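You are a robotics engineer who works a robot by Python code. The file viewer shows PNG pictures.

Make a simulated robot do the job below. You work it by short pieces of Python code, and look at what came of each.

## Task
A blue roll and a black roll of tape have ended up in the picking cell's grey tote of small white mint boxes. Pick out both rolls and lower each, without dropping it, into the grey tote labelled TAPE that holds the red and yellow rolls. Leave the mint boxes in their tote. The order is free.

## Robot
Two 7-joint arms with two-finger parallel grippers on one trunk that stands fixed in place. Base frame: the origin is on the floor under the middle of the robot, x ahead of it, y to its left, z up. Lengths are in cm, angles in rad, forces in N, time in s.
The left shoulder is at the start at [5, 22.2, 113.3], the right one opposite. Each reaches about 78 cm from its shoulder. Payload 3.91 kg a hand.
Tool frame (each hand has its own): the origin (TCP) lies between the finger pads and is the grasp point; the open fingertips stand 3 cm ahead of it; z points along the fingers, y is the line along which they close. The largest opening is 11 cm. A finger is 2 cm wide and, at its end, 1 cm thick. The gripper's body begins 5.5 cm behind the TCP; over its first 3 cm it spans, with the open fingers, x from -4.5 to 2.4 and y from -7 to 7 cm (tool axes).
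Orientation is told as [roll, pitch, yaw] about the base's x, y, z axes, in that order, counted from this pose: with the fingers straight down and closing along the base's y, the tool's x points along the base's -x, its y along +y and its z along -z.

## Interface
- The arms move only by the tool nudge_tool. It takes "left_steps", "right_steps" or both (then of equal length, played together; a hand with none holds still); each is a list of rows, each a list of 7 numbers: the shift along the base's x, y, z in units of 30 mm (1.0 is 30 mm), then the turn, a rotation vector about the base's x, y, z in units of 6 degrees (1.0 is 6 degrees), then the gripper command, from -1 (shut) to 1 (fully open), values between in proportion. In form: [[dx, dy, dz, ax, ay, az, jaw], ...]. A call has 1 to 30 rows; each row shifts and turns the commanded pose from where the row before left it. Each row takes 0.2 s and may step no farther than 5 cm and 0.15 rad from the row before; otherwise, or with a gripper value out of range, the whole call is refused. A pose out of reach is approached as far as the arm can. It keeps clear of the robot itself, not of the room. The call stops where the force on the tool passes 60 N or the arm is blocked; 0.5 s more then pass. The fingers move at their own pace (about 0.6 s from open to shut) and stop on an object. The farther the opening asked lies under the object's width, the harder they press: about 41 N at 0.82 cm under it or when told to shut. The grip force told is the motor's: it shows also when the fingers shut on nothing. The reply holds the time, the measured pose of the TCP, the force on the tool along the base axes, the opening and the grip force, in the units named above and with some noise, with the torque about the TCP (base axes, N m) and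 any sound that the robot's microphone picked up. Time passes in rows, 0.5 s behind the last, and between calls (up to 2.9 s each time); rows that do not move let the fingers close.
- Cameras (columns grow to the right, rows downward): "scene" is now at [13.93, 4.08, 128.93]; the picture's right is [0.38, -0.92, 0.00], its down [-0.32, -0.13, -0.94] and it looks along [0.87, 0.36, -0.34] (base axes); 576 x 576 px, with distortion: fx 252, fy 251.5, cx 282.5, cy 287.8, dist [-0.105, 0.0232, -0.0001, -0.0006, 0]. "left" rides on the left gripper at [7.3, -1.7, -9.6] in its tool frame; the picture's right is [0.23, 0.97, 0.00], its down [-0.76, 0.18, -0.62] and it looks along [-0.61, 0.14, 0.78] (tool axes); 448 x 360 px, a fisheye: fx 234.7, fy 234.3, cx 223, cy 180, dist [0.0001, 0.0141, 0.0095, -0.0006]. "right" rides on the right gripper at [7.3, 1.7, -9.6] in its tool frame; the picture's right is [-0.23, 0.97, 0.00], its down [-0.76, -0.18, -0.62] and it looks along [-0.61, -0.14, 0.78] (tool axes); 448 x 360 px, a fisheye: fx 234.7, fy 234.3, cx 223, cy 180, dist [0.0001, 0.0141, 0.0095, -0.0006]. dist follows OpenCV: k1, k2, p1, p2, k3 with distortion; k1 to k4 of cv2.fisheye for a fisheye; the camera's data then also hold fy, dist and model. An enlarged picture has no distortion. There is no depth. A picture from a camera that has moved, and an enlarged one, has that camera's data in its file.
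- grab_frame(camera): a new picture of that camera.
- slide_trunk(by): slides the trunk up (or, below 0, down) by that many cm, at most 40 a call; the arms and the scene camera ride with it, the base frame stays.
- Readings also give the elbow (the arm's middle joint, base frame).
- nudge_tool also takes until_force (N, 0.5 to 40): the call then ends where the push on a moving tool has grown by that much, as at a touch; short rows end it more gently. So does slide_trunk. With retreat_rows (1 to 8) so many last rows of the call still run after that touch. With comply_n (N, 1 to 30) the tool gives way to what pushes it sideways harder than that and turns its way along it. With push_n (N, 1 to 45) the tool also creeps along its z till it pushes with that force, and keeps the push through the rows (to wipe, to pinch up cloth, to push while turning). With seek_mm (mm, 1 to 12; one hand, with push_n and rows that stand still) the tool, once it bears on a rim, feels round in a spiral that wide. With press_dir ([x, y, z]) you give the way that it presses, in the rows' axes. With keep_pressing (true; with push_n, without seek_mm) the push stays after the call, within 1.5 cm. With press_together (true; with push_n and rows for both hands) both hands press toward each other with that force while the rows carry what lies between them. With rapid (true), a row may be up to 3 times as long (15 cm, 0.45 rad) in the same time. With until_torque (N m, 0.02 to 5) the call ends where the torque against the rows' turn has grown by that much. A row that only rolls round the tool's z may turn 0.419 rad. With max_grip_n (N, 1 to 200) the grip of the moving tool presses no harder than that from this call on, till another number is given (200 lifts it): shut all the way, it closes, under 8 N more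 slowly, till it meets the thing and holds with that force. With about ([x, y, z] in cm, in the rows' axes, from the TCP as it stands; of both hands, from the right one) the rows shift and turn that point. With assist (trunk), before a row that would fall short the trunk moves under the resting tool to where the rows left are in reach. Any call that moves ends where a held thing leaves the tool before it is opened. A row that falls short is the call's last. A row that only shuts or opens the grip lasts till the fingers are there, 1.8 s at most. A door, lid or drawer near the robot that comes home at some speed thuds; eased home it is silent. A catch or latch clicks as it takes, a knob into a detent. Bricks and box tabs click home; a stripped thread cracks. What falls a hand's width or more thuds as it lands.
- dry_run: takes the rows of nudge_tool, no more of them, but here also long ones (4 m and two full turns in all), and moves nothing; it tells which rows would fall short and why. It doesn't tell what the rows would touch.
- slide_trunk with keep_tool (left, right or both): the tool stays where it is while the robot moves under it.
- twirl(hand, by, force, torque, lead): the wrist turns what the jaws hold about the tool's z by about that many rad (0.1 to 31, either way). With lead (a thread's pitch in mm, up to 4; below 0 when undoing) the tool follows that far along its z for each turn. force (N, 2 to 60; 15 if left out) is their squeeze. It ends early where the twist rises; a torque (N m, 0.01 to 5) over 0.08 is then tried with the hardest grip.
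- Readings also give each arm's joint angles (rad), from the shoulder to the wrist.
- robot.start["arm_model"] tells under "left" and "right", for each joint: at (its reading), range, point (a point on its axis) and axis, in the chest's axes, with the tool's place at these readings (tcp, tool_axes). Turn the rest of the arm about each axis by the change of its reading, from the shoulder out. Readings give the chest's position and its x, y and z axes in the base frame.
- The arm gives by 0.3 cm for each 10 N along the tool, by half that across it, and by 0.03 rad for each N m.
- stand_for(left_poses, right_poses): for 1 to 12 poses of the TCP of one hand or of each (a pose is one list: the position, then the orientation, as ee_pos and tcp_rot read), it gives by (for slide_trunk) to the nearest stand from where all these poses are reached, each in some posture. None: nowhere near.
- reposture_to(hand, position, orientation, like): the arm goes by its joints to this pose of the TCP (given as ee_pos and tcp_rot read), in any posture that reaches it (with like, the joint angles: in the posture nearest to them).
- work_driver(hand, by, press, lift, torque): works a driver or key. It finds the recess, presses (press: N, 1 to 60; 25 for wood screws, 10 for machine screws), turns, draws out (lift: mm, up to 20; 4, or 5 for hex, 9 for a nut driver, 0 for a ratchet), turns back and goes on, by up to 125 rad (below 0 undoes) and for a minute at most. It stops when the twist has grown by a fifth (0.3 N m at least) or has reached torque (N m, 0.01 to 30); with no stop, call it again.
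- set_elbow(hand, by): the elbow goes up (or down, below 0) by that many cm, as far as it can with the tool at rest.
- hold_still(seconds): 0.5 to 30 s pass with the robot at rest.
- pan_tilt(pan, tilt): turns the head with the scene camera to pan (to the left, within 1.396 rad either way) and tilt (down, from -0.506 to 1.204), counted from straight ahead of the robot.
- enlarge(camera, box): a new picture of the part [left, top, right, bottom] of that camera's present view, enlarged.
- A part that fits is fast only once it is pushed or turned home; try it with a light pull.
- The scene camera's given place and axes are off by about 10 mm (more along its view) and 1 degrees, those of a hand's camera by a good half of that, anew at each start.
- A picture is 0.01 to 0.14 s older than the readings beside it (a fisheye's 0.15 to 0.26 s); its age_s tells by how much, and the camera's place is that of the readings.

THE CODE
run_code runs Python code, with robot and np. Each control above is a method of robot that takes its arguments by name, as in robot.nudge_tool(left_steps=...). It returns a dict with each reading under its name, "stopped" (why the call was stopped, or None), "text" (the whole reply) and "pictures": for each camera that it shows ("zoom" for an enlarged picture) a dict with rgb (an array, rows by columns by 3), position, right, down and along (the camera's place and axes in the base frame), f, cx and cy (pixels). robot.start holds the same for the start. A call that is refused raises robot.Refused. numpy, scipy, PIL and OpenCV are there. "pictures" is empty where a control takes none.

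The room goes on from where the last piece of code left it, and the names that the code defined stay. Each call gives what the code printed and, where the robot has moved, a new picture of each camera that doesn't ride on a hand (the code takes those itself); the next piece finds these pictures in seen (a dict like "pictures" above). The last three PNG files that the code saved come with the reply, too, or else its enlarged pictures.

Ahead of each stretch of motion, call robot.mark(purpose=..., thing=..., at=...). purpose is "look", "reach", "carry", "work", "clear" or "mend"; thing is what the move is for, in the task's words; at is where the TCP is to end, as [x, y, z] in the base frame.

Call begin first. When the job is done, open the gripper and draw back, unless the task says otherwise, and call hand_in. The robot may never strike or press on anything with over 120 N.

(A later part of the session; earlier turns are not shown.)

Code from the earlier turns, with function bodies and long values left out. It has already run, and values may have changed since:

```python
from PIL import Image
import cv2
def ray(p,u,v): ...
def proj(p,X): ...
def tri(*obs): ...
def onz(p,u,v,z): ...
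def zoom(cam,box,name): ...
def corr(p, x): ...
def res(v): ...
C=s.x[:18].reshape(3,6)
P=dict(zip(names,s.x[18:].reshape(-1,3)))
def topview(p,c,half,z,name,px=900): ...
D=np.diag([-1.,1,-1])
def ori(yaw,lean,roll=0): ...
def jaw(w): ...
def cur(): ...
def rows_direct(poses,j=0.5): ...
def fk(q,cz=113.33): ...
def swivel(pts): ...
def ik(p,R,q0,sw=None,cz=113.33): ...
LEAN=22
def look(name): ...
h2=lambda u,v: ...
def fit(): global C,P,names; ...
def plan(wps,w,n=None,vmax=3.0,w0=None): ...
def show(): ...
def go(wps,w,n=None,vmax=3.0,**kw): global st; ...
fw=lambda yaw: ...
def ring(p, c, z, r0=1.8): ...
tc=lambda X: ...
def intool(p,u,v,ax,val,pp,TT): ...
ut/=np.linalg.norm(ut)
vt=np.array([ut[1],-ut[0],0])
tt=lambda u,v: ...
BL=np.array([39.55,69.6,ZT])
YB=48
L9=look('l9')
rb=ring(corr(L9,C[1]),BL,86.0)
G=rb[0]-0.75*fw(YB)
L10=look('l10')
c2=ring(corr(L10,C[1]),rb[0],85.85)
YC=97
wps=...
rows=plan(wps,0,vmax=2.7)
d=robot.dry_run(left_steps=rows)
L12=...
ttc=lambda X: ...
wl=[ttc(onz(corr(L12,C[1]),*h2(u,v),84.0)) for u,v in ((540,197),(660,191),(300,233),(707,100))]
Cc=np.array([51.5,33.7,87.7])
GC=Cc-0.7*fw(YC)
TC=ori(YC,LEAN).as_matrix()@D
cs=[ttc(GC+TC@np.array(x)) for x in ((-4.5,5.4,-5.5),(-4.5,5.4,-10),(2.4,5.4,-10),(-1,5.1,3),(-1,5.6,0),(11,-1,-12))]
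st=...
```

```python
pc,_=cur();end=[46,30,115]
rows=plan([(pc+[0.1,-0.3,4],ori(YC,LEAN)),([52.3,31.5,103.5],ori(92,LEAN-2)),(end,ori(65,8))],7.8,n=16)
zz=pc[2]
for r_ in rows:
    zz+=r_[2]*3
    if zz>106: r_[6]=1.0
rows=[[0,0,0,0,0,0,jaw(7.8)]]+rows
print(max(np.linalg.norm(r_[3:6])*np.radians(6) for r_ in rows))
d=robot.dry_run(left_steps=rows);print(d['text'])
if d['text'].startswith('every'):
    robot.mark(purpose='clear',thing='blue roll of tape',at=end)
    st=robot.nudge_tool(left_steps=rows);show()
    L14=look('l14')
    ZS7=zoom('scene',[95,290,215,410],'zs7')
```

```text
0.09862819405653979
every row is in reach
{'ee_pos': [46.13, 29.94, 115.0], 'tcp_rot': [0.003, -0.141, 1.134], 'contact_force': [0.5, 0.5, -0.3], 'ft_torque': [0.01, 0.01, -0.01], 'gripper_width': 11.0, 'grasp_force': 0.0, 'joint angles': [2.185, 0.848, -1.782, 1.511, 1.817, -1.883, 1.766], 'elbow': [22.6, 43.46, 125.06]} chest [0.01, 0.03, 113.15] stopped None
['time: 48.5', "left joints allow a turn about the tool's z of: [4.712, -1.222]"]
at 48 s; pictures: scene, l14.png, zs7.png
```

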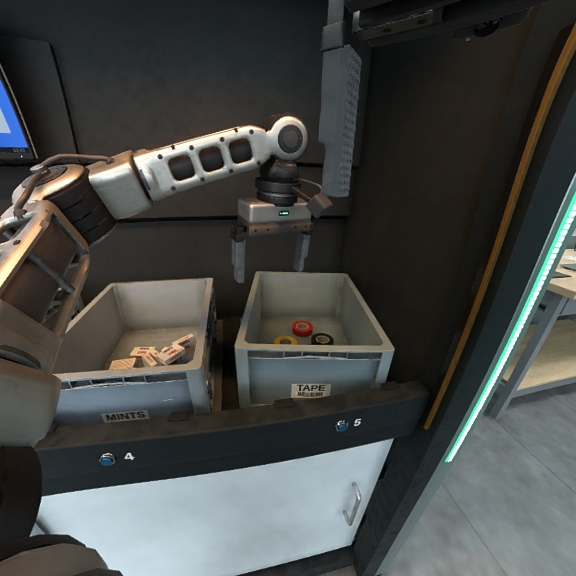

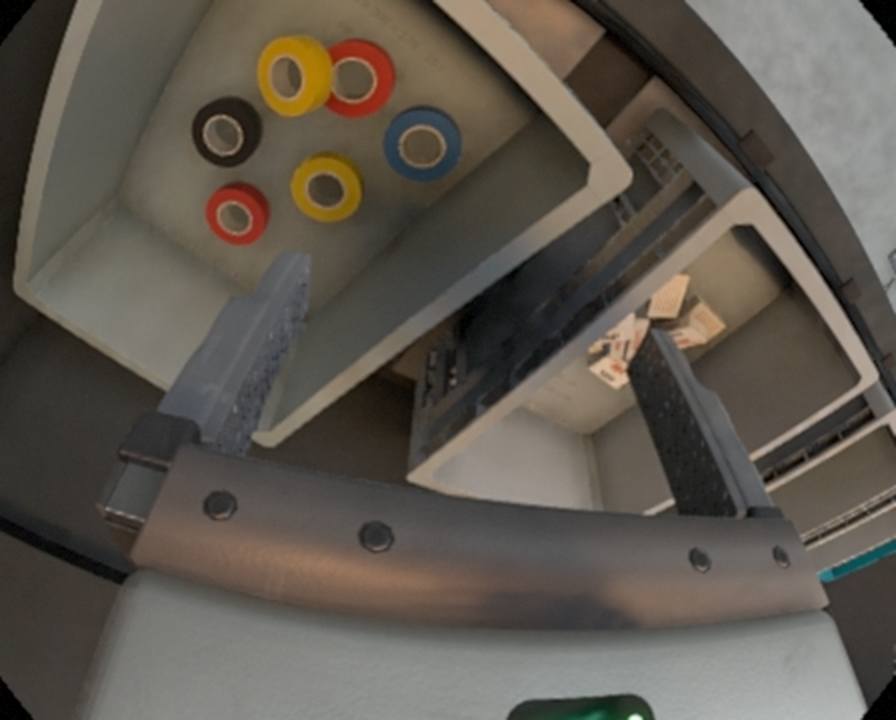

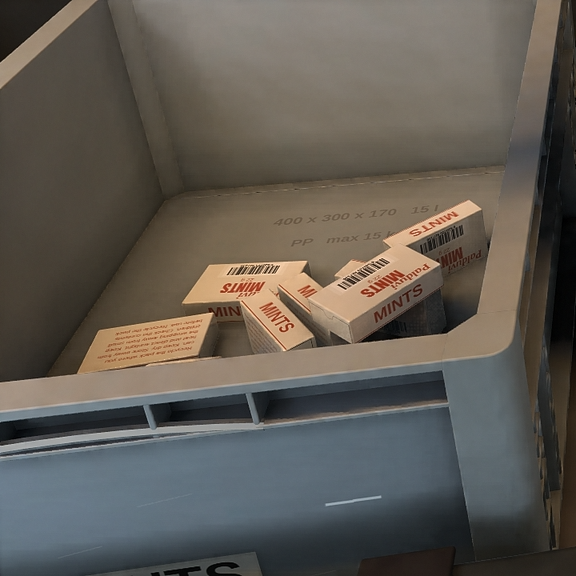

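Request:
hand_in()

```text
Handed in.
```

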